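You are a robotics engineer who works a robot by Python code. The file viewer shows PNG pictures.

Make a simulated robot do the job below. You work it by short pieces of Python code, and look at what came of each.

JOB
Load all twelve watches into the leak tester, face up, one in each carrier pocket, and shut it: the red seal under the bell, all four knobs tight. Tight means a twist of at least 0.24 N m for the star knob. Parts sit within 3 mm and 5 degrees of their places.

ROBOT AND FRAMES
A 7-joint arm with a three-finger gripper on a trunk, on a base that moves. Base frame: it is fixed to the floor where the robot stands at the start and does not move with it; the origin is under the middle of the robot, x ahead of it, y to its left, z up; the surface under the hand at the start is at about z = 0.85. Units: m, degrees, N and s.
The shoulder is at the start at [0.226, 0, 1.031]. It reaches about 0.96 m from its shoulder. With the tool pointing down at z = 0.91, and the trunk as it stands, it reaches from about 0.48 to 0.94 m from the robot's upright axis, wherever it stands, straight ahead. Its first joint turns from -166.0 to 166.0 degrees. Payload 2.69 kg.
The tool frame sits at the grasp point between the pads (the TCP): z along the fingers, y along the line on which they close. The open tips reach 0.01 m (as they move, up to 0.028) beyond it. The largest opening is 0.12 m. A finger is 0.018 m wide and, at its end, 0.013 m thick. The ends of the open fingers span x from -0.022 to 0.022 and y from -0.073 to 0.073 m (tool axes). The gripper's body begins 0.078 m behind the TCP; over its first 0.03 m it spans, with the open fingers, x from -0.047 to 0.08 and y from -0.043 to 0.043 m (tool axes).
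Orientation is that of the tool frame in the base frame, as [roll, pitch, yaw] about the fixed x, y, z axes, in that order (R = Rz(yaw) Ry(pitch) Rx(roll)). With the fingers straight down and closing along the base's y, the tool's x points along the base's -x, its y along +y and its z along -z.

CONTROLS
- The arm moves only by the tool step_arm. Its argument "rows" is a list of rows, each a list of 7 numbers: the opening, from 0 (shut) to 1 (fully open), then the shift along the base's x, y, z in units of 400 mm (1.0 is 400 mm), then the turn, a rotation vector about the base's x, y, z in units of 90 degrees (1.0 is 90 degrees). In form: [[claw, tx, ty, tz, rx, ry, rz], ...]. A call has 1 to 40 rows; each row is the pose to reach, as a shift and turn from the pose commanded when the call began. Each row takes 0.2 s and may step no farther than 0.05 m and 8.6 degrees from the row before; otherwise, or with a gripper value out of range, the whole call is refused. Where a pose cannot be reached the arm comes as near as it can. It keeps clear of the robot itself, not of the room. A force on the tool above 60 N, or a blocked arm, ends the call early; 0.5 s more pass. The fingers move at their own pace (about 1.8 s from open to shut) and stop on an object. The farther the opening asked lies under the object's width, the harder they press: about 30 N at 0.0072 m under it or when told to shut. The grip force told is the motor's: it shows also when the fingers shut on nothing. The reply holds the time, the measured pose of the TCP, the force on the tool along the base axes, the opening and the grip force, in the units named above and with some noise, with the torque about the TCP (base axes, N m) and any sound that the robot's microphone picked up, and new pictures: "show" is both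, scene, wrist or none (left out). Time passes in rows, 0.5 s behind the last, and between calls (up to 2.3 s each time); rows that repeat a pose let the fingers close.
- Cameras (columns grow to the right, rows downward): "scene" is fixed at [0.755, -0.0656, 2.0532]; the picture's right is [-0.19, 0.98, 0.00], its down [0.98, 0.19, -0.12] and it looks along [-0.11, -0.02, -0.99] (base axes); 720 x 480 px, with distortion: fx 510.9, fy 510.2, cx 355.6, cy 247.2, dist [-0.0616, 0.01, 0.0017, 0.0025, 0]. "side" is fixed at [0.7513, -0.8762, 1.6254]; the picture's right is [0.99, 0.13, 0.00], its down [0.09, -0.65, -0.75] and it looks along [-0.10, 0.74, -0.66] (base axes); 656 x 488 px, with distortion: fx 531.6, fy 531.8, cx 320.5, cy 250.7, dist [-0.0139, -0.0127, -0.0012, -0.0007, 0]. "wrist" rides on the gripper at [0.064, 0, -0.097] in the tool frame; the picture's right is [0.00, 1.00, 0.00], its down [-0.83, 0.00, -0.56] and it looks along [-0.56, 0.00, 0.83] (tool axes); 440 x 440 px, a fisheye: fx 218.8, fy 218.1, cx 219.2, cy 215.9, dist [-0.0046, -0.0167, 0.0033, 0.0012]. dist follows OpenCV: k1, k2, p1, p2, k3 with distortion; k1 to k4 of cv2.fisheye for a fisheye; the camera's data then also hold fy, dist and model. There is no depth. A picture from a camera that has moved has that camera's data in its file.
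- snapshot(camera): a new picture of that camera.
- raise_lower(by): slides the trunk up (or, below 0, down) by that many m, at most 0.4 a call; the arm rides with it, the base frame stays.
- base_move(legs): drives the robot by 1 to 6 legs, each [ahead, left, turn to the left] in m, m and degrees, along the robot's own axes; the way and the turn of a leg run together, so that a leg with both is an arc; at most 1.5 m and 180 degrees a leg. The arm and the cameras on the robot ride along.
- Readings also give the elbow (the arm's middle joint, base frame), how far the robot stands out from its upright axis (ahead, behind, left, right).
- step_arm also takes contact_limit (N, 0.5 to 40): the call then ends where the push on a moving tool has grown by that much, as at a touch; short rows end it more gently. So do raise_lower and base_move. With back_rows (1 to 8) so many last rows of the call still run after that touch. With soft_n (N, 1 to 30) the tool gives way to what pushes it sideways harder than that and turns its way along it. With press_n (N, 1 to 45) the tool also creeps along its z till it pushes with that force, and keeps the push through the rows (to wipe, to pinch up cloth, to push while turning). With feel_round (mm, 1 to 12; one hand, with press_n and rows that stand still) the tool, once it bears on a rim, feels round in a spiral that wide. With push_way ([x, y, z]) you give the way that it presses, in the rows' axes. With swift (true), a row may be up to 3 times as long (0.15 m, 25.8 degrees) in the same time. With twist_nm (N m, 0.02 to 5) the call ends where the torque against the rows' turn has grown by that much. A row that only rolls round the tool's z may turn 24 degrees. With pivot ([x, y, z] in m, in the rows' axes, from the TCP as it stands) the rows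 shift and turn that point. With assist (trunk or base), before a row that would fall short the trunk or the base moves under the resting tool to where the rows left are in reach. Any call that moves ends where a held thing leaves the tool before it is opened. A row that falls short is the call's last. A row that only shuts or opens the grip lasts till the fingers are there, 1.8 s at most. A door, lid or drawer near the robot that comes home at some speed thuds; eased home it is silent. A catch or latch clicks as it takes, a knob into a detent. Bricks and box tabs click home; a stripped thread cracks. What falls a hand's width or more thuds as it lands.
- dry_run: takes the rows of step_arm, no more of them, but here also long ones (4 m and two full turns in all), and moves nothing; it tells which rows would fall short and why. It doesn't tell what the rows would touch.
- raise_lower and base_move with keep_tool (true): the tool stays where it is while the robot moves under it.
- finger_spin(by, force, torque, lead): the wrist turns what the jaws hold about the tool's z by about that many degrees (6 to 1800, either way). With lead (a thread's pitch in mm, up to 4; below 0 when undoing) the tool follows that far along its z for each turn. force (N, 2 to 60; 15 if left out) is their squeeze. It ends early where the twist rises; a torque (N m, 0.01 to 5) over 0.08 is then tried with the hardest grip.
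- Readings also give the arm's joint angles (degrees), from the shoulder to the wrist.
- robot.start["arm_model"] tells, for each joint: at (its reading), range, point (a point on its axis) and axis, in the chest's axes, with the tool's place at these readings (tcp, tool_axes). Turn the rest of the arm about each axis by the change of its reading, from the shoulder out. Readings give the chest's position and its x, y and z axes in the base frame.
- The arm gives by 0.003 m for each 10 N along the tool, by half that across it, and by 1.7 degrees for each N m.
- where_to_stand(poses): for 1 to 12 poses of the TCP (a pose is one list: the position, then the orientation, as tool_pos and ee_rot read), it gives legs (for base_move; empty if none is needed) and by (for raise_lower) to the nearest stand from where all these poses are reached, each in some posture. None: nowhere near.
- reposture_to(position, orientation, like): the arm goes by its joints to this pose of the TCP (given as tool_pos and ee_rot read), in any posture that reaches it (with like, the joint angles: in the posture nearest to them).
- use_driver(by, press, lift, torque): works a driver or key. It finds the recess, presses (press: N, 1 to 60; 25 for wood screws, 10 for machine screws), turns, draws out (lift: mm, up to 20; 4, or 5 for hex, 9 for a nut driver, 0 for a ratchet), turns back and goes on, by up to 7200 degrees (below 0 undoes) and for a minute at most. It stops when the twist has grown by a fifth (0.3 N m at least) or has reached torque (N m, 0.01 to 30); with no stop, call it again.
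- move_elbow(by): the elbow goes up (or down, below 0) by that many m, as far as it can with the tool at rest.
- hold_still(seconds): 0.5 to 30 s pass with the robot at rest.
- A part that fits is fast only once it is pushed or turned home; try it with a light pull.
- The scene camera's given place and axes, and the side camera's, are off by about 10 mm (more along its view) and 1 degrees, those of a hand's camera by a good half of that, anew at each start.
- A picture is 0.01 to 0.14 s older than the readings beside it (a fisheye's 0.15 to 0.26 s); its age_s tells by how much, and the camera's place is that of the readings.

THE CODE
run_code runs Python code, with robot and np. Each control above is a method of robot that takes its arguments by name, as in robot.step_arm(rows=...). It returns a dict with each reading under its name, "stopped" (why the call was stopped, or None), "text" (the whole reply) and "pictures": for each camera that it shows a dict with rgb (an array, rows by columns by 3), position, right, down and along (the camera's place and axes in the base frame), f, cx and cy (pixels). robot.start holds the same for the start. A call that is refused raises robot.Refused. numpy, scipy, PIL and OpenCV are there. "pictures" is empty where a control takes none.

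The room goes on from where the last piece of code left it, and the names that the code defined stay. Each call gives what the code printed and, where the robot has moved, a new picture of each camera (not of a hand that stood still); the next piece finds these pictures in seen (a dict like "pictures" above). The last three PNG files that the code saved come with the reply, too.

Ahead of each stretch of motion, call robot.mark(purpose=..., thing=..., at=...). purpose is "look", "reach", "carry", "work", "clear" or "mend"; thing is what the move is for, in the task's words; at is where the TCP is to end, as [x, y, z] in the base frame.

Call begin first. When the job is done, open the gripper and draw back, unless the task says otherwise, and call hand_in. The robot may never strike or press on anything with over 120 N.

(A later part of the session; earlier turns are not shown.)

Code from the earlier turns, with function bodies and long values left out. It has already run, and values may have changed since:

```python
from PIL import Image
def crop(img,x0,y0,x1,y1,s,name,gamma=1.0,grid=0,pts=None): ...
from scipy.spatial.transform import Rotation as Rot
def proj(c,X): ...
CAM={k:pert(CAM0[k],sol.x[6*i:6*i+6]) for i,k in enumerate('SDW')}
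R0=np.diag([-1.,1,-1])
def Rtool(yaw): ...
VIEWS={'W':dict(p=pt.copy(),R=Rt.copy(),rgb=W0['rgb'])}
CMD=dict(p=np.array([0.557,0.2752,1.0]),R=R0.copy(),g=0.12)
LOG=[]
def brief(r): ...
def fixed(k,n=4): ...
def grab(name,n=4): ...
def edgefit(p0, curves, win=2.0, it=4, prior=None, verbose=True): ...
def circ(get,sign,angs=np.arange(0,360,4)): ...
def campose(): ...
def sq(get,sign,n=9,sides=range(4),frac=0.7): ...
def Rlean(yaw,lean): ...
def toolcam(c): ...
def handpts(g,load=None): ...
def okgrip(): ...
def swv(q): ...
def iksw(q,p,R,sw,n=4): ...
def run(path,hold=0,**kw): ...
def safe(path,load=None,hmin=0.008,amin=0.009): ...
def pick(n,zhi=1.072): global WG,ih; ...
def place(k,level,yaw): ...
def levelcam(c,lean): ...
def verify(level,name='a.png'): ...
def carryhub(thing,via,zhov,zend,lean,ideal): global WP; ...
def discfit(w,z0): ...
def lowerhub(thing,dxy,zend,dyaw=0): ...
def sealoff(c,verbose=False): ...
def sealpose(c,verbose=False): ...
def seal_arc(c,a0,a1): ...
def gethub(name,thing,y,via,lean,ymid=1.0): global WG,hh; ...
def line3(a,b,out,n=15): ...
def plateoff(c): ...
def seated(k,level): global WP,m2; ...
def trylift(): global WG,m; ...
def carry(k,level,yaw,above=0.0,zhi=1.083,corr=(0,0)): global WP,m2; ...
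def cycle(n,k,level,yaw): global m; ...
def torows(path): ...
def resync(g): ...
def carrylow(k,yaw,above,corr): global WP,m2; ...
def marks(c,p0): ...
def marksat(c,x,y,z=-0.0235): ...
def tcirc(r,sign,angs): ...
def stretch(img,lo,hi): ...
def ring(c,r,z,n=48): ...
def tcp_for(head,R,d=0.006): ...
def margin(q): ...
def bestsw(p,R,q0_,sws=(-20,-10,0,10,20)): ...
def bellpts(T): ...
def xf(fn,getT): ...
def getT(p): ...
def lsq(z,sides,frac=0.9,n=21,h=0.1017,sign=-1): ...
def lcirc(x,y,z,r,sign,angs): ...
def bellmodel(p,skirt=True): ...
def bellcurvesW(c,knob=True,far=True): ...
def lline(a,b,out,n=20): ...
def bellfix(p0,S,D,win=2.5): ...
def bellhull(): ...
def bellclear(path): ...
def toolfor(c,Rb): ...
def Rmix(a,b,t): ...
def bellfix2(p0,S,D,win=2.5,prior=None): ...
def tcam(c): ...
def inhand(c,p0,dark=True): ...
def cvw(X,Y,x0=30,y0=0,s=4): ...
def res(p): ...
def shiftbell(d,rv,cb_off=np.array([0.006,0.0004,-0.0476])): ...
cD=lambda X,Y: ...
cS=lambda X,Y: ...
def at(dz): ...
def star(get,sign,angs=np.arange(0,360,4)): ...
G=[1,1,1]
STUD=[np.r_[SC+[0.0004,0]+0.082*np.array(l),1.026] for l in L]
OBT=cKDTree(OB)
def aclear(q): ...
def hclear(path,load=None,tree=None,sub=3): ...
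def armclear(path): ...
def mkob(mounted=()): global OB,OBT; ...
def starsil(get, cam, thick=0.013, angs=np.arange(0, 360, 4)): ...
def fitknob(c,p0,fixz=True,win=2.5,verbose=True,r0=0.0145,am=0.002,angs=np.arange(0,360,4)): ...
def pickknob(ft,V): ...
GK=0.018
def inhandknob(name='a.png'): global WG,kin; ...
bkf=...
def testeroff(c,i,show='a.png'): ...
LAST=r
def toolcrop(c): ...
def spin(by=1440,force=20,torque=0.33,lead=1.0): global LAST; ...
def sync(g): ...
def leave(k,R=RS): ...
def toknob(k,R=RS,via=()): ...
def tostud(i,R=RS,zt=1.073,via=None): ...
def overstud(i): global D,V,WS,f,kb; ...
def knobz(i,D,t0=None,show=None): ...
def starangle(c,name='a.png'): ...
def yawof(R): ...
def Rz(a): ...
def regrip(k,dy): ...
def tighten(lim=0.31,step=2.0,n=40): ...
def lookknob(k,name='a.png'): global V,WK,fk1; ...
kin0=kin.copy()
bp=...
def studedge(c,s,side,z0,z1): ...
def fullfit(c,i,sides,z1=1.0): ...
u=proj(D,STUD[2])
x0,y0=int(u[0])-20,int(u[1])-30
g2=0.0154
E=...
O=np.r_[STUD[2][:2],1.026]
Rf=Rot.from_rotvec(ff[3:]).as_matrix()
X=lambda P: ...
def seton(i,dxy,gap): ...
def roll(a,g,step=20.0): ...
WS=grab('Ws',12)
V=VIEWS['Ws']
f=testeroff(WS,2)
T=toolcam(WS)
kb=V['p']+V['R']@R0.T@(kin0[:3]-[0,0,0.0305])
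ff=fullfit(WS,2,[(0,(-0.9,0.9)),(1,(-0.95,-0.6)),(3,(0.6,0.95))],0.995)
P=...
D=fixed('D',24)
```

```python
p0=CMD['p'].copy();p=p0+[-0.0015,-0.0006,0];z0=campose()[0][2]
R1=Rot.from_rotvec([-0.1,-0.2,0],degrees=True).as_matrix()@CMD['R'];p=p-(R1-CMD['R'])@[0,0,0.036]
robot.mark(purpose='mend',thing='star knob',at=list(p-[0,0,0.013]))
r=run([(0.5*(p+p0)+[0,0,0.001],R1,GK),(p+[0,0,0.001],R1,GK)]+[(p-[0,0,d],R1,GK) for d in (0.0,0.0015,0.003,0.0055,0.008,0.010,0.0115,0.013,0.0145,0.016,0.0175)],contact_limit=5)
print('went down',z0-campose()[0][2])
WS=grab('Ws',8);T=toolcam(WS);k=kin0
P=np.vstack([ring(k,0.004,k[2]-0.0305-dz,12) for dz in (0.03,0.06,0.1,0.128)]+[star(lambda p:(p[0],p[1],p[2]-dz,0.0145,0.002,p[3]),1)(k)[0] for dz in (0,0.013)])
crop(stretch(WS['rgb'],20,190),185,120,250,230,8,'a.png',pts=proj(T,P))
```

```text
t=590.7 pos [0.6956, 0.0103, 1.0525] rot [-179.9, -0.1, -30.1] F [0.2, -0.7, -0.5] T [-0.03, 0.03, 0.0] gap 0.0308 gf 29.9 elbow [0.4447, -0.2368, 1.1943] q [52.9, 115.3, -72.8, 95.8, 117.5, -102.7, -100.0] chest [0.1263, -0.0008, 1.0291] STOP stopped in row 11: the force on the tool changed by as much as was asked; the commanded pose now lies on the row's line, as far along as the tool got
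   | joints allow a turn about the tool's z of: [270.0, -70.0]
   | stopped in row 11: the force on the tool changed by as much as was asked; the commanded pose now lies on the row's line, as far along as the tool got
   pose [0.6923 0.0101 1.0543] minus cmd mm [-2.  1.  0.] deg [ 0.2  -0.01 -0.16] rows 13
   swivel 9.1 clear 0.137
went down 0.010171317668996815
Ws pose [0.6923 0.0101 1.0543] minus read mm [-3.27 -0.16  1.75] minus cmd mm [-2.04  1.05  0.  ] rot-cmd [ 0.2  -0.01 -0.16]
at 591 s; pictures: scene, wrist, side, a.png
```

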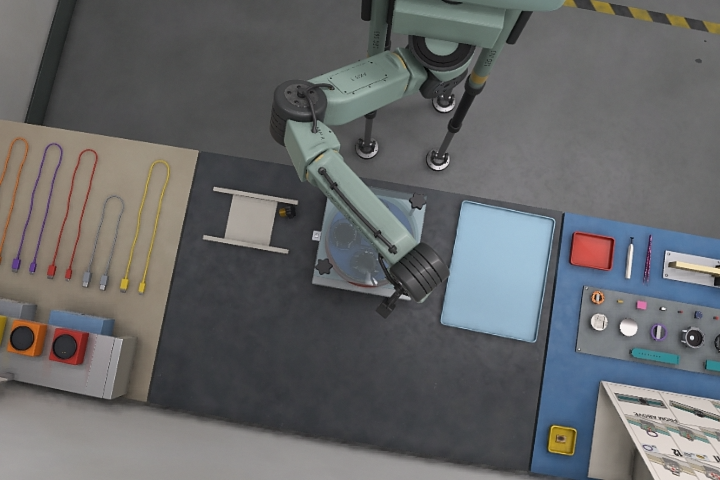

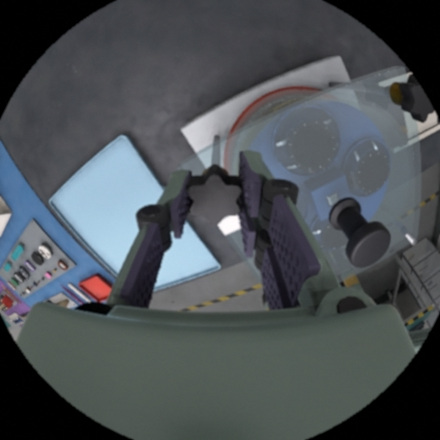

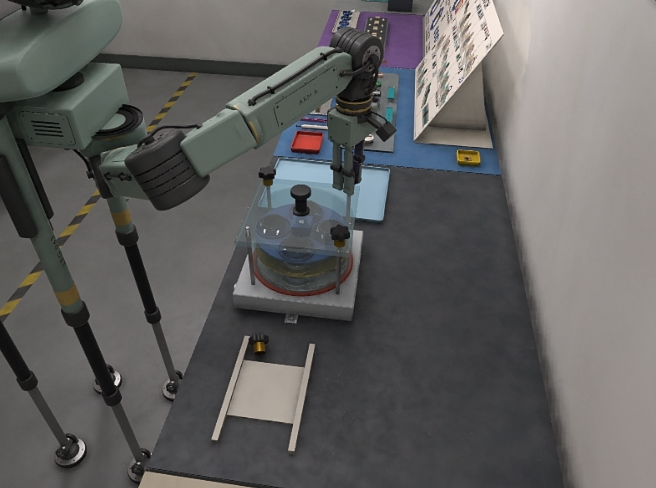

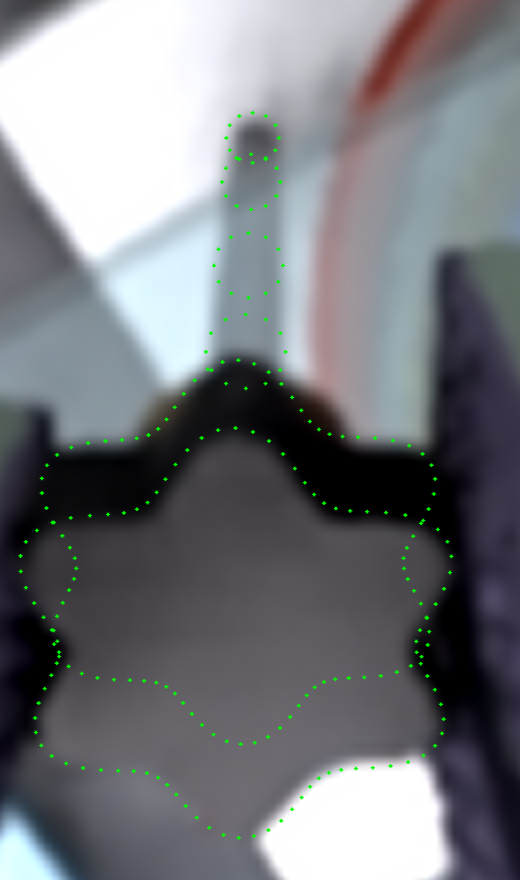

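```python
def rollcall(a,g,dz=0.0,step=22.0,pre=None,post=None,**kw):
    # a>0: clockwise from above. pre/post: a row that only works the grip
    global LAST
    n=int(np.ceil(abs(a)/step))+1;v=np.minimum(np.minimum(np.arange(n)+1,n-np.arange(n)),2.0);u=np.cumsum(v)/v.sum()*a
    d=np.array([0,0,-dz]) if np.isscalar(dz) else np.array(dz);sh=list(map(float,d/0.4));G_=lambda g:round(g/0.12,5);rows=[]
    if pre is not None: rows.append([G_(pre),0,0,0,0,0,0])
    if np.any(d): rows.append([G_(g),*sh,0,0,0])
    rows+=[[G_(g),*sh,0,0,float(-x/90)] for x in u]
    if post is not None: rows.append([G_(post),*sh,0,0,float(-a/90)])
    q7=LAST['joint angles'][6];r=robot.step_arm(rows=rows,**kw);LAST=r;LOG.append({k:v for k,v in r.items() if k!='pictures'});brief(r)
    if r['stopped']: sync(g)
    else: CMD['p']=CMD['p']+d;CMD['R']=Rz(-a)@CMD['R'];CMD['g']=g if post is None else post
    print('   rolled',round(r['joint angles'][6]-q7,1),'cam z %.4f'%campose()[0][2]);return r
robot.mark(purpose='work',thing='star knob',at=list(CMD['p']-[0,0,0.003]))
r=rollcall(240,GK,0.0008,twist_nm=0.15)
```

```text
t=593.7 pos [0.6949, 0.0107, 1.0507] rot [-179.7, -0.3, 90.1] F [1.2, 0.4, 0.5] T [-0.04, -0.01, 0.02] gap 0.0308 gf 30.3 elbow [0.4471, -0.2331, 1.1954] q [52.8, 115.3, -73.2, 95.7, 117.8, -102.6, 139.8] chest [0.1259, 0.0001, 1.0296]  
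   | joints allow a turn about the tool's z of: [30.0, -310.0]
   rolled 239.8 cam z 1.0525
at 594 s; pictures: scene, wrist, side
```

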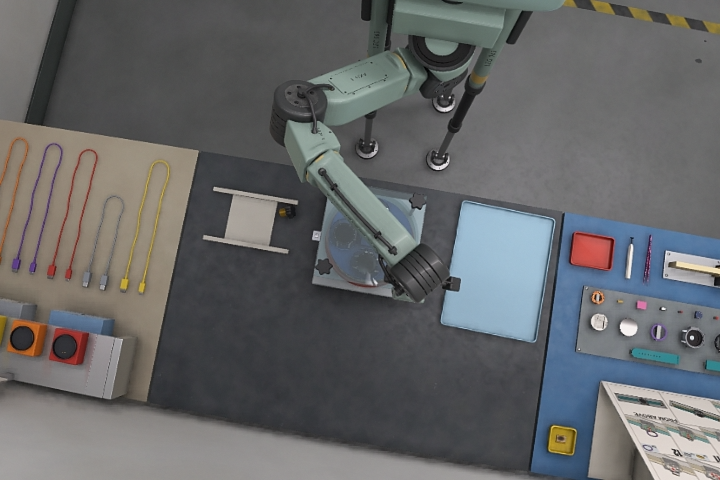

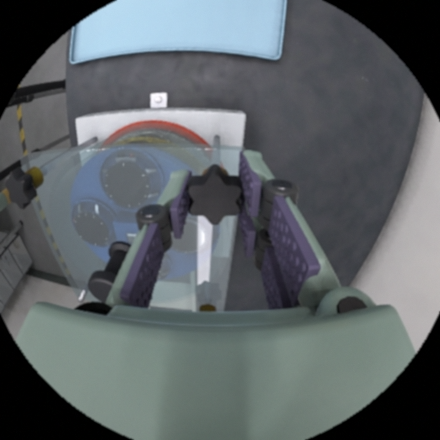

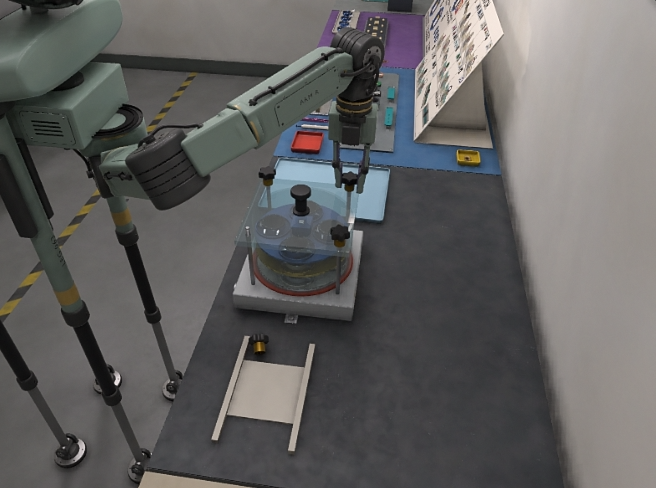

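```python
tot=240
def cycle(a=300,dz=0.0006,step=22.0,lim=0.15):
    global tot
    robot.mark(purpose='work',thing='star knob',at=list(CMD['p']-[0,0,dz]))
    r=rollcall(-a,0.042,0.0,pre=0.042,post=GK)
    if r['stopped']: return r
    q7=r['joint angles'][6];r=rollcall(a,GK,dz,step=step,twist_nm=lim);tot+=r['joint angles'][6]-q7;print('   total',round(tot));return r
for j in range(3):
    r=cycle()
    if r['stopped']: break
D=fixed('D',16);u=proj(D,STUD[2]);print('knob 2',knobz(2,D),'knob 3',knobz(3,D),'knob 1',knobz(1,D))
crop(D['rgb'],int(u[0])-20,int(u[1])-25,int(u[0])+20,int(u[1])+22,16,'b.png',gamma=0.8,pts=proj(D,ring(STUD[2],0.0098,1.0105,24)))
```

```text
t=598.5 pos [0.6952, 0.0104, 1.0509] rot [180.0, -0.3, 30.2] F [0.8, -0.9, 1.0] T [0.02, 0.01, 0.0] gap 0.0308 gf 29.8 elbow [0.4656, -0.2382, 1.1564] q [50.3, 108.7, -67.5, 95.7, 112.0, -109.0, -157.2] chest [0.1263, 0.0011, 1.0289]  
   | joints allow a turn about the tool's z of: [330.0, -10.0]
   rolled -297.0 cam z 1.0525
t=602.6 pos [0.6944, 0.0103, 1.0507] rot [-179.9, -0.2, 89.9] F [-0.9, 0.4, -0.2] T [0.0, -0.03, 0.01] gap 0.0308 gf 29.9 elbow [0.4466, -0.235, 1.1978] q [53.3, 116.6, -74.2, 95.9, 118.8, -101.2, 139.4] chest [0.1253, 0.0003, 1.0296]  
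   | joints allow a turn about the tool's z of: [30.0, -310.0]
   rolled 296.6 cam z 1.0520
   total 537
t=607.9 pos [0.6963, 0.0112, 1.0517] rot [-179.8, -0.3, 29.7] F [0.3, -1.1, 2.3] T [0.01, 0.0, 0.0] gap 0.0308 gf 29.8 elbow [0.4718, -0.239, 1.1501] q [49.7, 107.2, -66.2, 95.7, 110.8, -110.4, -156.3] chest [0.1255, 0.0003, 1.0271]  
   | joints allow a turn about the tool's z of: [330.0, -10.0]
   rolled -295.7 cam z 1.0529
t=611.7 pos [0.6948, 0.0117, 1.0508] rot [-179.8, -0.3, 89.7] F [1.6, -0.6, 3.8] T [-0.02, 0.01, 0.02] gap 0.0308 gf 29.5 elbow [0.4416, -0.2329, 1.2023] q [53.5, 117.1, -74.8, 95.8, 119.4, -100.6, 139.3] chest [0.1265, 0.0, 1.0298]  
   | joints allow a turn about the tool's z of: [30.0, -310.0]
   rolled 295.6 cam z 1.0532
   total 832
t=616.2 pos [0.6948, 0.01, 1.0506] rot [179.9, -0.2, 29.7] F [1.9, -4.0, 0.6] T [-0.01, -0.03, -0.01] gap 0.0308 gf 26.2 elbow [0.4683, -0.2384, 1.154] q [50.1, 107.8, -67.0, 96.2, 111.2, -109.5, -156.4] chest [0.1267, -0.0002, 1.0297]  
   | joints allow a turn about the tool's z of: [330.0, -10.0]
   rolled -295.7 cam z 1.0524
t=619.8 pos [0.6946, 0.0103, 1.0495] rot [179.9, -0.3, 89.7] F [-0.8, -2.6, 0.7] T [0.02, -0.03, 0.06] gap 0.0308 gf 29.9 elbow [0.4468, -0.2348, 1.1906] q [53.0, 115.1, -73.1, 96.2, 117.5, -102.2, 140.3] chest [0.1267, -0.0002, 1.0295]  
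   | joints allow a turn about the tool's z of: [30.0, -310.0]
   rolled 296.7 cam z 1.0517
   total 1129
knob 2 [0.6948 0.0114 1.0124 0.0098] knob 3 [0.5311 0.0114 1.0108 0.0098] knob 1 [ 0.6949 -0.1526  1.0112  0.0098]
at 620 s; pictures: scene, wrist, side, b.png
```

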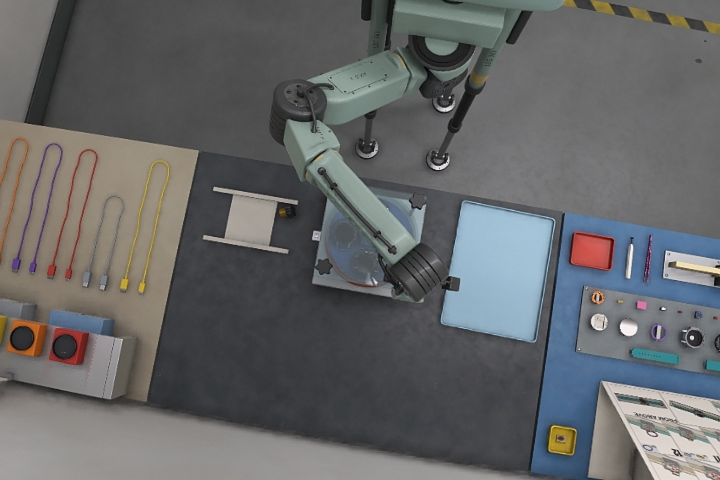

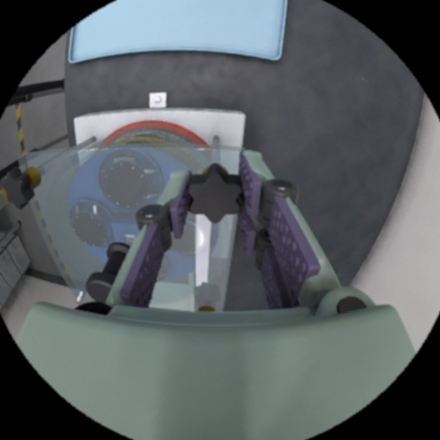

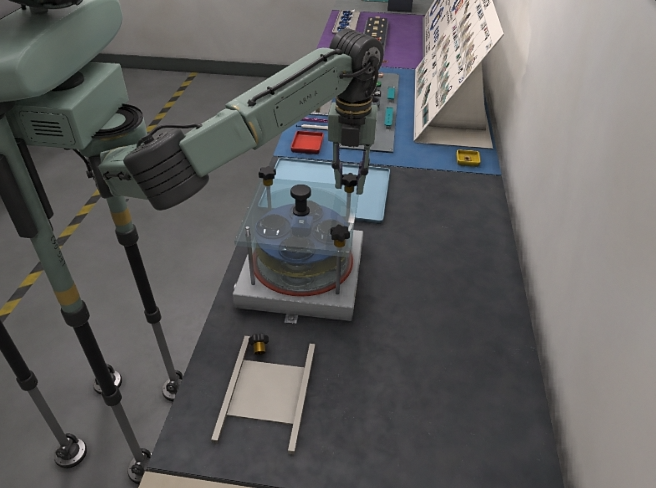

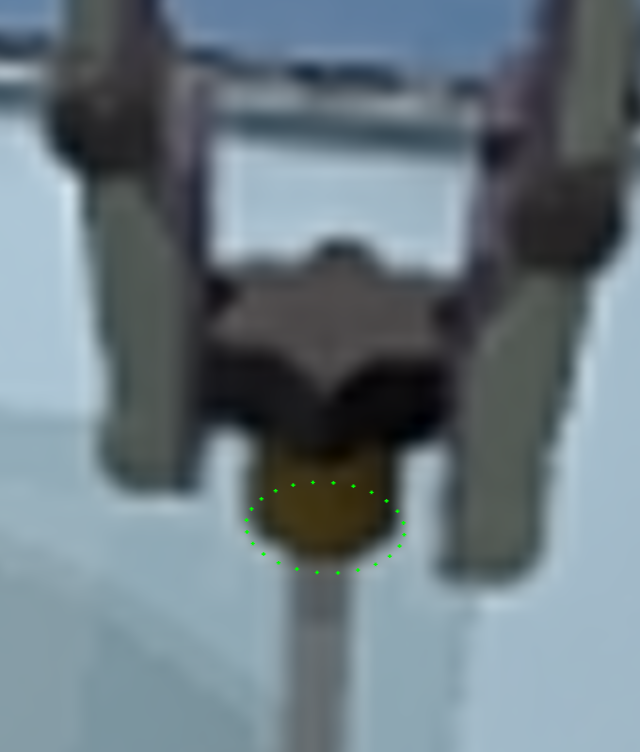

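```python
r=cycle(step=12.0,lim=0.13)
print(r['stopped'])
D=fixed('D',16);print('knob 2',knobz(2,D))
```

```text
t=624.6 pos [0.6951, 0.0106, 1.0495] rot [179.8, -0.3, 30.0] F [1.0, -1.9, 1.3] T [-0.02, -0.06, 0.04] gap 0.0308 gf 29.9 elbow [0.4694, -0.2404, 1.1529] q [49.9, 107.8, -66.9, 95.9, 111.1, -109.7, -156.6] chest [0.1261, -0.0011, 1.0268]  
   | joints allow a turn about the tool's z of: [330.0, -10.0]
   rolled -296.9 cam z 1.0511
t=630.3 pos [0.6958, 0.0116, 1.0483] rot [179.8, -0.2, 90.5] F [1.4, -2.4, 0.1] T [-0.07, -0.04, 0.1] gap 0.0308 gf 29.6 elbow [0.4459, -0.2376, 1.1892] q [53.0, 115.2, -73.2, 96.2, 117.5, -102.1, 139.6] chest [0.126, -0.0009, 1.0273]  
   | joints allow a turn about the tool's z of: [30.0, -310.0]
   rolled 296.2 cam z 1.0496
   total 1425
None
knob 2 [0.6948 0.0114 1.0111 0.0098]
at 630 s; pictures: scene, wrist, side
```

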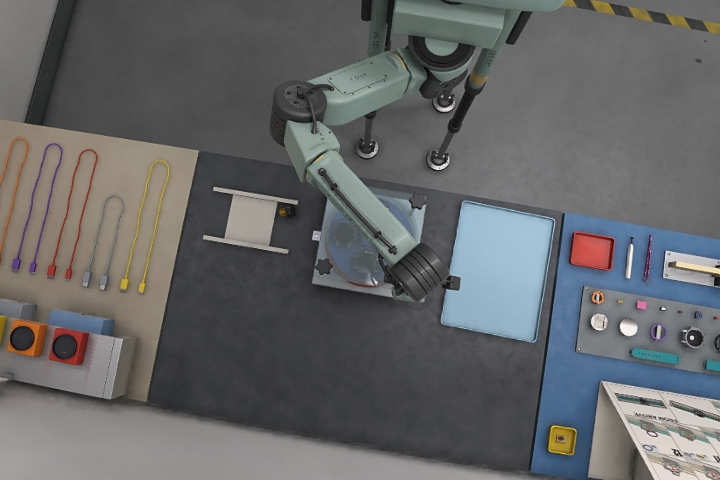

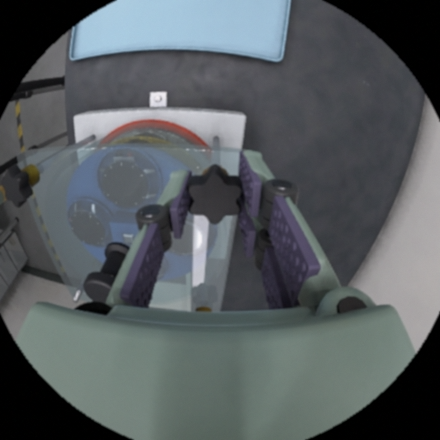

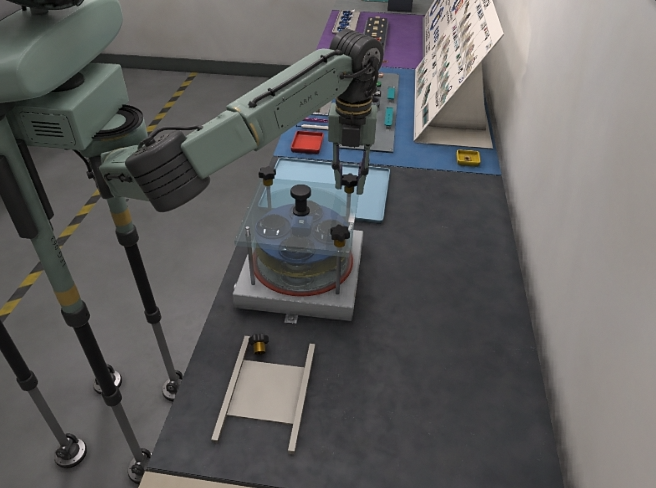

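```python
robot.mark(purpose='work',thing='star knob',at=list(CMD['p']))
r=rollcall(-60,0.042,0.0,pre=0.042,post=GK)
r=tighten(0.32,2.0,40)
```

```text
t=633.1 pos [0.6945, 0.0105, 1.0485] rot [-179.8, -0.3, 150.2] F [-1.5, -0.9, 0.9] T [-0.05, 0.04, 0.03] gap 0.0308 gf 29.6 elbow [0.4624, -0.2378, 1.1625] q [50.9, 110.0, -69.3, 95.9, 113.4, -107.3, 82.1] chest [0.1263, 0.0001, 1.0307]  
   | joints allow a turn about the tool's z of: [90.0, -250.0]
   rolled -57.5 cam z 1.0511
t=636.4 pos [0.6944, 0.0105, 1.0484] rot [-180.0, -0.4, 134.8] F [0.0, -2.3, 0.0] T [-0.11, 0.32, -0.14] gap 0.0308 gf 29.4 elbow [0.4573, -0.2405, 1.1754] q [51.8, 112.3, -71.0, 95.8, 115.3, -105.2, 96.5] chest [0.1261, 0.0001, 1.0275] STOP stopped in row 9: the torque grew by the amount asked; the commanded pose is now the measured one
   | joints allow a turn about the tool's z of: [80.0, -270.0]
   | stopped in row 9: the torque grew by the amount asked; the commanded pose is now the measured one
   pose [0.695  0.0105 1.0513] minus cmd mm [0.7 1.4 0.3] deg [0.   0.03 0.05] rows 40
   swivel 5.2 clear 0.121
turned 15.4 torque [-0.11, 0.32, -0.14]
stopped in row 9: the torque grew by the amount asked; the commanded pose is now the measured one
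at 636 s; pictures: scene, wrist, side
```

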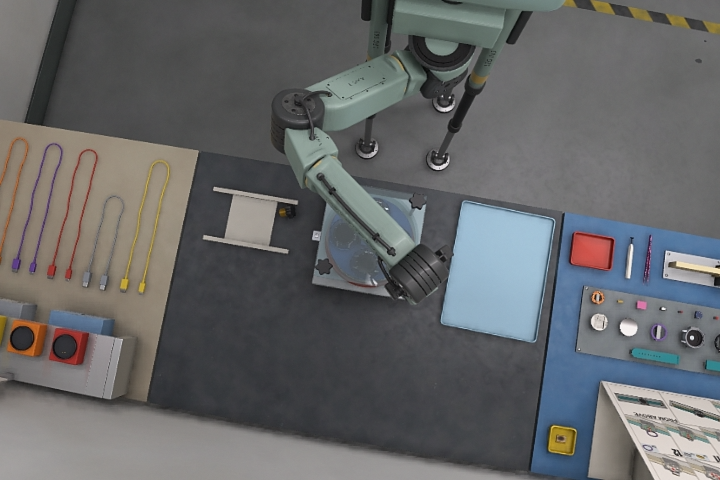

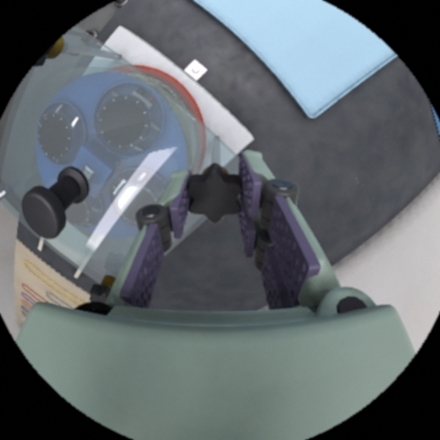

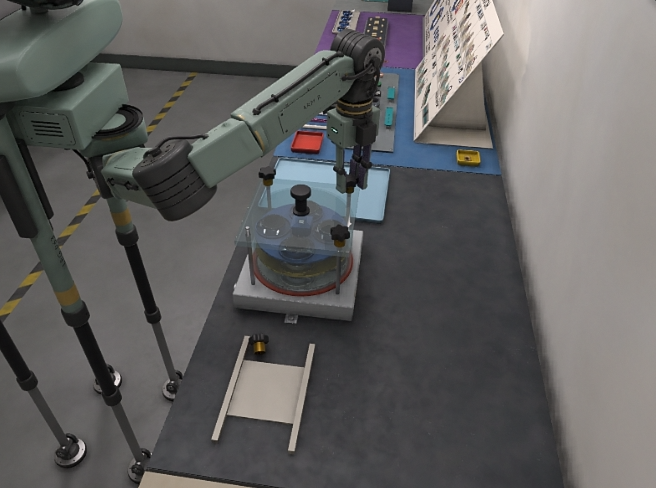

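```python
sync(GK)
def lean_on(a):
    r=rollcall(a,GK,0.0);return r['torque'][2]
robot.mark(purpose='work',thing='star knob',at=list(CMD['p']))
for j in range(4):
    t=lean_on(1.5);print('twist',t,'yaw',round(yawof(campose()[1]),2))
    if t>=0.29: break
W5=grab('Ws2f',6);k_=fitknob(toolcam(W5),[0,-0.0004,-0.0062,0],False,angs=np.r_[np.arange(-50,51,4),np.arange(130,231,4)]);print(np.degrees(k_[3]))
```

```text
t=637.0 pos [0.6944, 0.0105, 1.0484] rot [-179.9, -0.3, 134.5] F [0.0, 0.1, 0.2] T [-0.24, 0.31, 0.38] gap 0.0308 gf 30.0 elbow [0.4573, -0.2405, 1.1754] q [51.8, 112.3, -71.0, 95.8, 115.3, -105.2, 96.7] chest [0.1261, 0.0001, 1.0275]  
   | joints allow a turn about the tool's z of: [80.0, -270.0]
   rolled 0.2 cam z 1.0513
twist 0.38 yaw -45.57
Ws2f pose [0.695  0.0106 1.0513] minus read mm [0.56 0.06 2.92] minus cmd mm [0.1  0.15 2.06] rot-cmd [-0.07 -0.    1.23]
[ 0.0001 -0.0004 -0.0074 -0.0058] n [26, 19] mad px [0.24, 0.89]
-0.33359354910723243
at 637 s; pictures: scene, wrist, side
```

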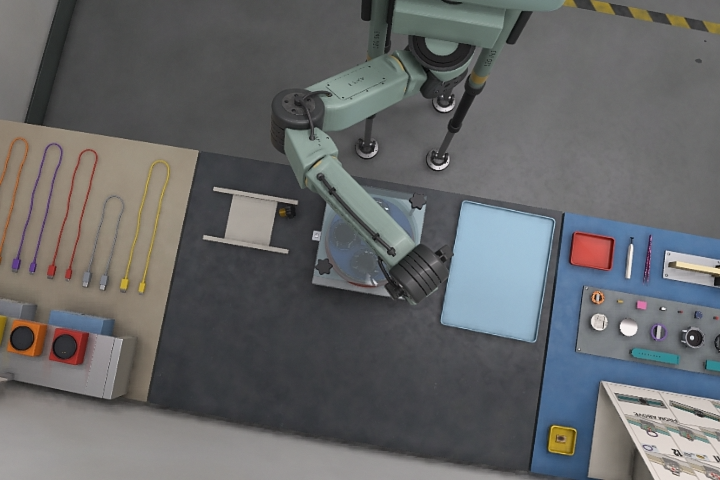

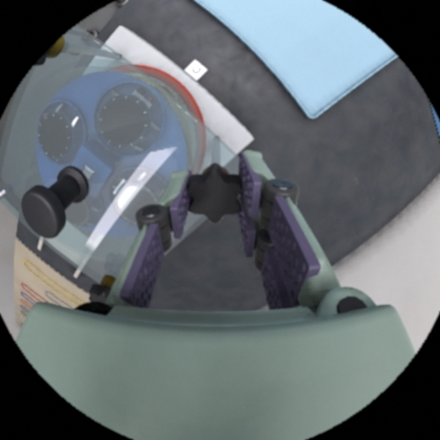

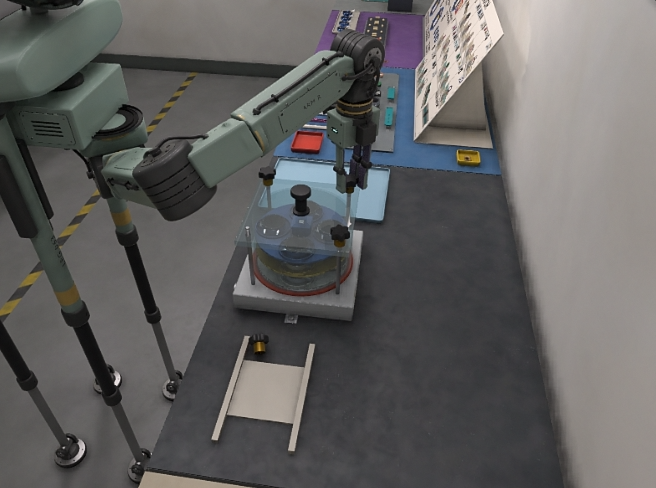

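```python
S=fixed('S',24);D=fixed('D',24);Wd=CAM['Wdrop']
def kframe(p):
    az,el,ro=p[3:6];a=np.array([np.cos(el)*np.cos(az),np.cos(el)*np.sin(az),np.sin(el)]);e1=np.array([np.sin(az),-np.cos(az),0]);e2=np.cross(a,e1)
    return np.array(p[:3]),np.c_[e1*np.cos(ro)+e2*np.sin(ro),-e1*np.sin(ro)+e2*np.cos(ro),a]
HL,HT,HR=0.019,0.031,0.0098
def kmodel(p,n=72):
    c,R=kframe(p);st=lambda z:star(lambda q:(0,0,z,0.0147,0.002,0),1,np.arange(0,360,360/n))(0)[0]
    return c+np.vstack([ring((0,0),HR,0,24),ring((0,0),HR,HL,24),st(HL),st(HT)])@R.T
def hubsil(cam,side,z0=0.002,z1=0.015):
    def fn(p):
        c,R=kframe(p);a=R[:,2];v=cam['position']-c;n=np.cross(a,v);n*=side/np.linalg.norm(n);X=c+HR*n+np.linspace(z0,z1,10)[:,None]*a
        return X,X-1e-4*n,X+1e-4*a
    return fn
az=np.radians(108);K0=np.array([0.5715,-0.2835,0.8575,az,np.radians(14),0])
Y=[1,0.3,-1.3]
cs=[(c,hubsil(c,sd),Y,'grad') for c in (S,D,Wd) for sd in (-1,1)]
K1=edgefit(K0,cs,win=2,prior=lambda q:[(q[2]-0.8575)*500,(q[4]-np.radians(14))*10,q[5]*100,((q[:3]-K0[:3])@kframe(K0)[1][:,2])*1000]);print(np.degrees(K1[3:]))
def showk(K,name='a.png',extra=None):
    P=kmodel(K) if extra is None else np.vstack([kmodel(K),extra]);o=[]
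    for c,hw in ((S,16),(D,20),(Wd,32)):
        u=proj(c,kmodel(K).mean(0));o.append(crop(c['rgb'],int(u[0])-hw,int(u[1])-hw,int(u[0])+hw,int(u[1])+hw,320/hw,None,gamma=0.6,pts=proj(c,P)))
    Image.fromarray(np.hstack(o)).save(name)
showk(K1)
o=[]
for c,hw in ((S,16),(D,20),(Wd,32)):
    u=proj(c,kmodel(K1).mean(0));o.append(crop(c['rgb'],int(u[0])-hw,int(u[1])-hw,int(u[0])+hw,int(u[1])+hw,320/hw,None,gamma=0.6))
Image.fromarray(np.hstack(o)).save('b.png')
```

```text
[ 0.572  -0.2832  0.8569  1.896   0.2405  0.    ] n [4, 5, 10, 10, 10, 10] mad px [0.1, 0.13, 0.63, 0.1, 0.07, 0.01]
[108.6299  13.7781   0.    ]
at 637 s; pictures: a.png, b.png
```

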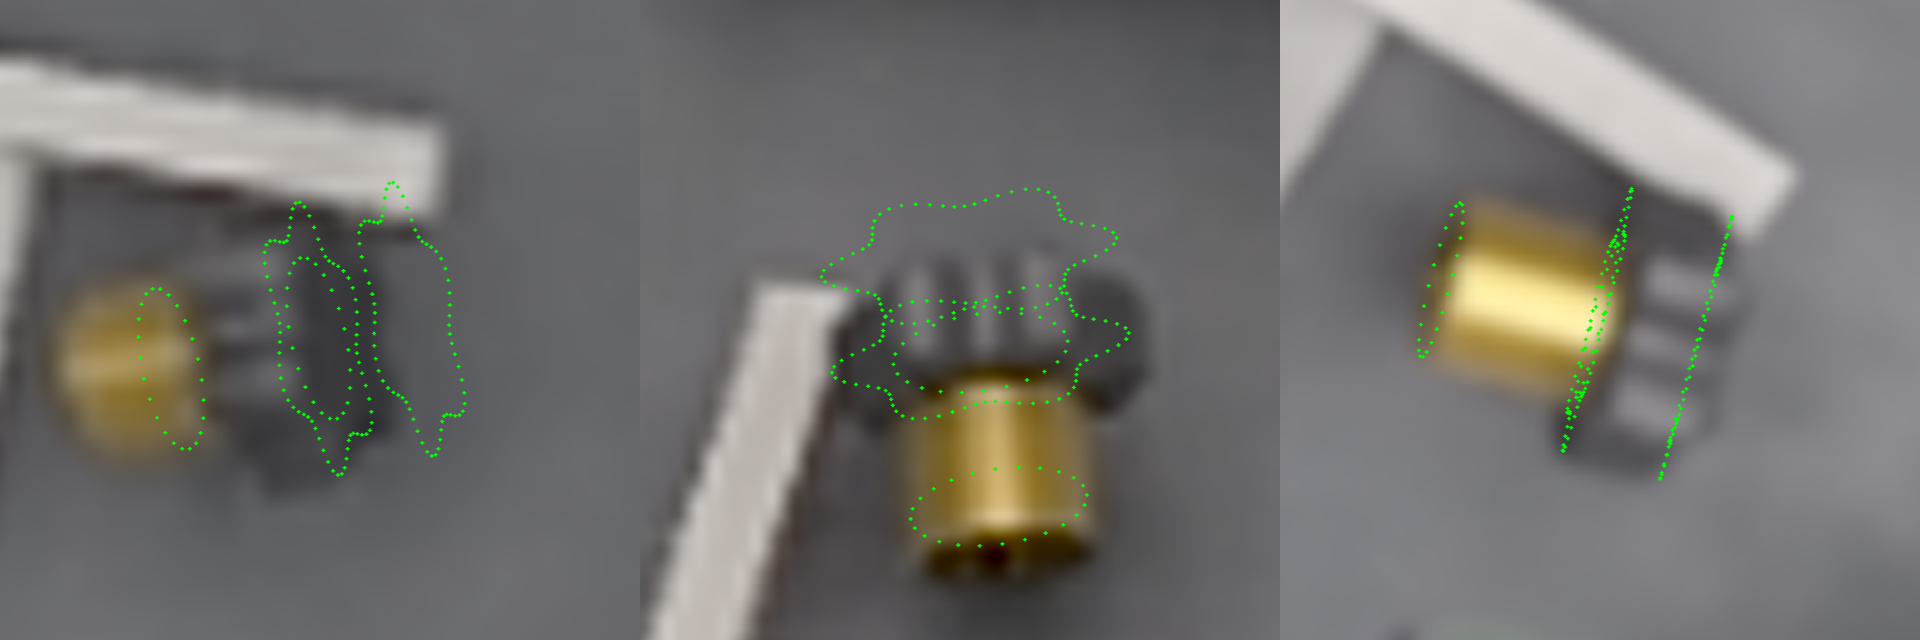

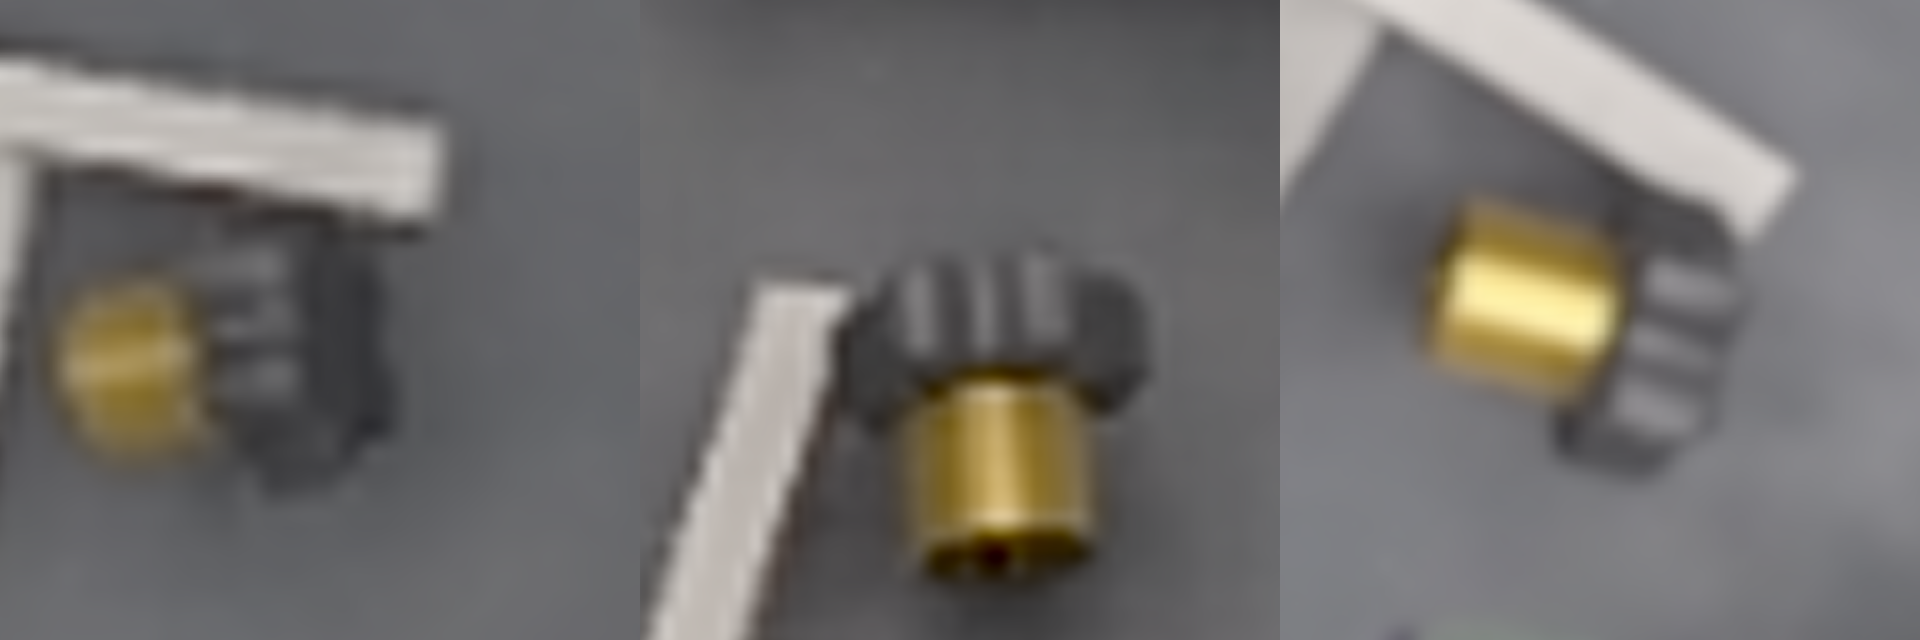

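```python
def kcirc(z,r,sign,angs):
    def fn(p):
        c,R=kframe(p);return tuple(c+X@R.T for X in circ(lambda q:(0,0,z,r),sign,angs)(0))
    return fn
def kstar(z,sign,angs):
    def fn(p):
        c,R=kframe(p);return tuple(c+X@R.T for X in star(lambda q:(0,0,z,0.0147,0.002,0),sign,angs)(0))
    return fn
def ktip(sd,sign):
    def fn(p):
        c,R=kframe(p);X=c+np.c_[np.full(6,sd*0.0167),np.zeros(6),np.linspace(HL+0.002,HT-0.002,6)]@R.T;return X,X+sign*sd*1e-4*R[:,0],X+1e-4*R[:,2]
    return fn
K0=np.array([0.5735,-0.2925,0.8575,np.radians(105),np.radians(14),0])
cs=[(c,hubsil(c,sd,0.002,0.012),Y,'grad') for c in (S,D) for sd in (-1,1)]+[(D,kcirc(0,HR,1,np.arange(45,136,10)),[1,1,0],'grad'),(S,kcirc(0,HR,-1,np.arange(40,141,10)),Y,'grad'),
    (D,kstar(HL,1,np.r_[np.arange(-16,4,4),np.arange(176,198,4)]),G,'grad'),(D,ktip(1,1),G,'grad'),(D,ktip(-1,1),G,'grad'),(S,ktip(1,1),G,'grad'),(S,kstar(HT,1,np.arange(-130,-50,6)),G,'grad')]
K1=edgefit(K0,cs,win=1.8,it=6,prior=lambda q:[(q[2]-0.8575)*1000,(q[4]-np.radians(14))*20,q[5]*50]);print(np.degrees(K1[3:]))
rl=edgefit([0.544,-0.26,0.857,0.005],[(c,fn,G,'grad') for c in (S,D) for fn in (
   lambda p:(lambda X:(X,X+[1e-4,0,0],X+[0,1e-4,0]))(np.c_[np.full(15,p[0]-p[3]),np.linspace(-0.30,-0.27,15),np.full(15,p[2])]),
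   lambda p:(lambda X:(X,X-[1e-4,0,0],X+[0,1e-4,0]))(np.c_[np.full(15,p[0]+p[3]),np.linspace(-0.305,-0.285,15),np.full(15,p[2])]),
   lambda p:(lambda X:(X,X-[0,1e-4,0],X+[1e-4,0,0]))(np.c_[np.linspace(p[0]-0.003,p[0]+0.003,5),np.full(5,p[1]),np.full(5,p[2])]))],win=2)
RLP=np.array([[rl[0]+sx*rl[3],y,rl[2]] for sx in (-1,1) for y in np.linspace(-0.30,rl[1],12)])
def showk(K,cams,name='a.png',extra=None):
    P=kmodel(K) if extra is None else np.vstack([kmodel(K),extra]);o=[]
    for c,hw in cams:
        u=proj(c,kmodel(K).mean(0));o.append(crop(c['rgb'],int(u[0])-hw,int(u[1])-hw,int(u[0])+hw,int(u[1])+hw,400/hw,None,gamma=0.6,pts=proj(c,P)))
    Image.fromarray(np.hstack(o)).save(name)
showk(K1,[(S,16),(D,20)],extra=RLP)
c,Rk=kframe(K1);print('head centre',c+Rk[:,2]*0.025,'lobe ends',[np.round(c+Rk@[sx*0.0167,0,z],4) for sx in (-1,1) for z in (HL,HT)])
```

```text
[ 0.5747 -0.2905  0.8575  1.8374  0.2862  0.0001] n [10, 10, 10, 10, 10, 2, 7, 6, 5, 6, 12] mad px [0.24, 0.33, 0.06, 0.54, 0.21, 1.14, 0.66, 0.27, 1.08, 0.33, 0.12]
[105.2735  16.3974   0.0076]
[ 0.5434 -0.2561  0.8573  0.0049] n [15, 15, 5, 15, 15, 5] mad px [0.07, 0.14, 0.07, 0.07, 0.06, 0.13]
head centre [ 0.5684 -0.2673  0.8645] lobe ends [array([ 0.5538, -0.2773,  0.8628]), array([ 0.5508, -0.2662,  0.8662]), array([ 0.586 , -0.2685,  0.8628]), array([ 0.583 , -0.2574,  0.8662])]
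at 637 s; pictures: a.png
```

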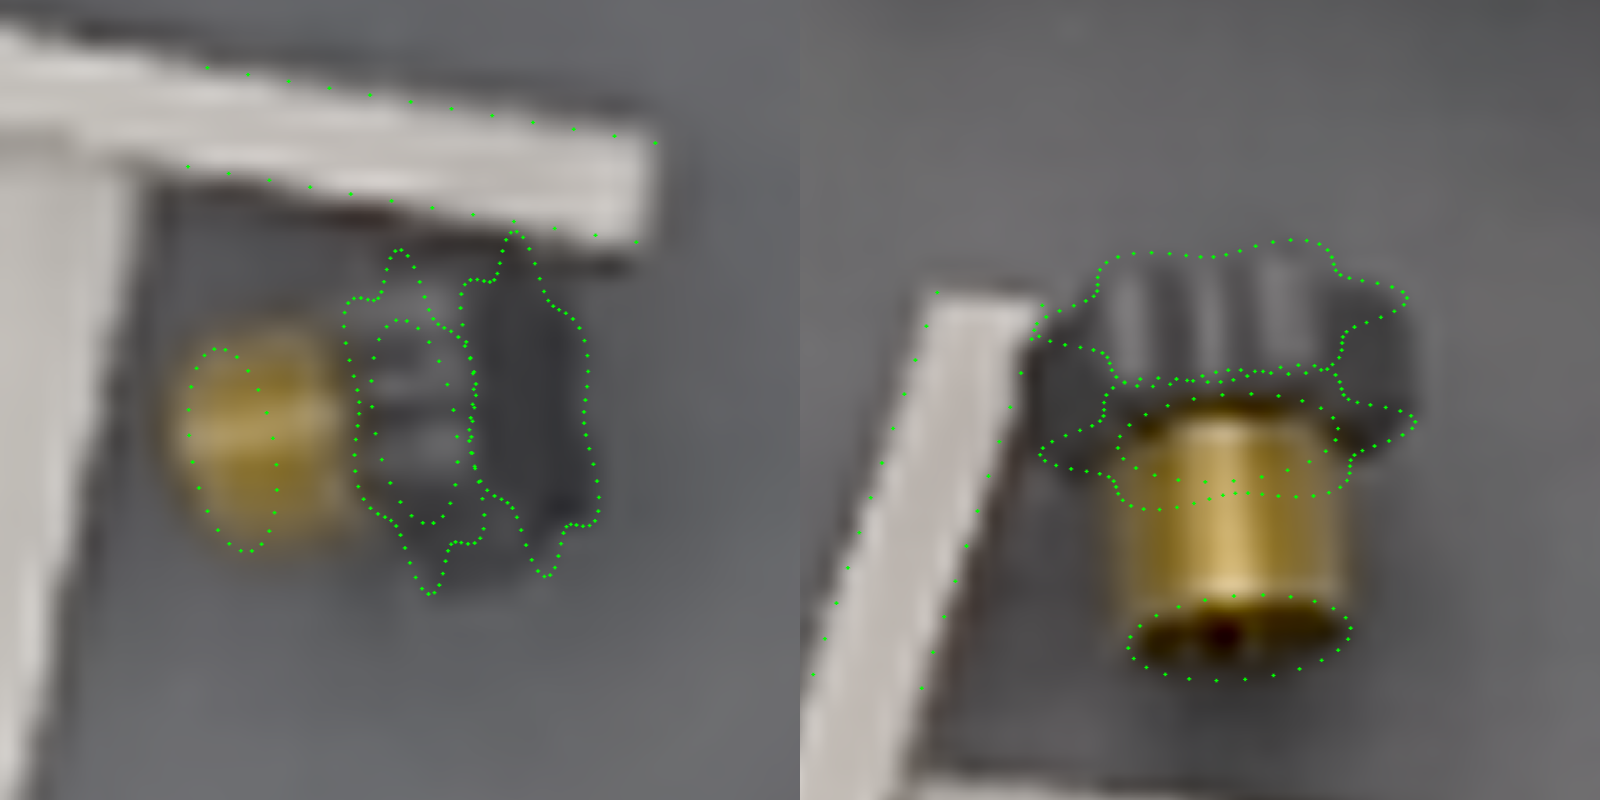

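```python
mkob([1,2,3])
c,Rk=kframe(np.r_[K1[:4],np.radians(15.5),0]);HEAD=c+Rk[:,2]*0.025;AZ=np.degrees(K1[3])
RP=Rtool(AZ);pp=np.r_[HEAD[:2]-0.005*RP[:2,0],0.8865]
KB=RP.T@(c-pp);KA=RP.T@Rk[:,2];print(pp,KB,KA)
qs=np.array([97,99,-82,110,100,-95,-90.]);o=bestsw(pp,RP,qs,(0,));print('pick',o[0][0],np.round(o[0][2]));qp=o[0][2]
print('hand clear at pick',OBT.query(handpts(0.044)@RP.T+pp)[0].min())
for az in (30,45,60,75,90,105):
    R=Rlean(az,74.5);row=[]
    for zb in (1.045,1.014):
        p=np.r_[STUD[0][:2],zb]-R@KB
        q=qp.copy()
        for t in np.linspace(0,1,9)[1:]: q=iksw(q,pp+(p-pp)*t+[0,0,0.08*np.sin(np.pi*t)],Rmix(RP,R,t),0,4)
        o=bestsw(p,R,q,(-20,-10,0,10));row.append(' '.join('%d/%.2f'%(m_,aclear(q_)) for m_,_,q_ in o))
    print(az,' | '.join(row),np.round(o[2][2]),'hand',round(OBT.query(handpts(0.034)@R.T+p)[0].min(),3))
```

```text
[ 0.5671 -0.2624  0.8865] [ 0.0291 -0.      0.029 ] [-0.9636  0.     -0.2672]
pick 18.78266388122465 [ 96.  96. -80. 116. 100. -96. -84.]
hand clear at pick 0.03800727772278755
30 6/0.21 6/0.21 1/0.21 -14/0.21 | 5/0.20 5/0.20 4/0.20 -12/0.20 [143.  95. -75. 142. 160. -36. -58.] hand 0.011
45 14/0.21 4/0.21 -5/0.21 -17/0.21 | 15/0.20 7/0.20 -2/0.20 -14/0.20 [134.  95. -78. 131. 167. -51. -70.] hand 0.011
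60 7/0.21 0/0.21 -8/0.21 -17/0.21 | 10/0.20 2/0.20 -5/0.20 -14/0.20 [124.  96. -80. 121. 170. -66. -76.] hand 0.011
75 3/0.21 -2/0.21 -9/0.21 -17/0.21 | 6/0.20 0/0.20 -7/0.20 -14/0.20 [114.  96. -82. 111. 171. -80. -81.] hand 0.011
90 0/0.21 -4/0.21 -10/0.21 -16/0.21 | 3/0.20 -1/0.20 -7/0.20 -13/0.20 [104.  96. -83. 102. 172. -93. -85.] hand 0.011
105 -1/0.20 -5/0.20 -10/0.20 -15/0.21 | 1/0.19 -2/0.19 -7/0.20 -12/0.20 [  94.   96.  -84.   94.  172. -106.  -88.] hand 0.01
at 637 s; pictures: none, as the robot has not moved
```

```python
def seg(a,b,n): return [(a[0]+(b[0]-a[0])*t,Rmix(a[1],b[1],t),0.044) for t in np.linspace(0,1,n+1)[1:]]
print('now yaw',yawof(CMD['R']))
for az in (35,45,60):
    R=Rlean(az,74.5);ph_=np.r_[STUD[0][:2],1.045]-R@KB;pl_=np.r_[STUD[0][:2],1.013]-R@KB
    W_=[(CMD['p'],CMD['R']),(np.r_[CMD['p'][:2],1.1],CMD['R']),(np.r_[0.60,-0.27,1.09],Rtool(60)),(pp,RP),(pp+[0,-0.03,0.08],RP),(ph_+[-0.01,-0.07,0.01],R),(ph_,R),(pl_,R)]
    path=sum([seg(a,b,n) for a,b,n in zip(W_[:-1],W_[1:],(1,6,4,2,10,2,2))],[])
    print(az,robot.dry_run(rows=torows(path))['text'])
```

```text
now yaw -46.80250396407841
35 every row is in reach
45 every row is in reach
60 every row is in reach
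at 637 s; pictures: scene, wrist, side
```

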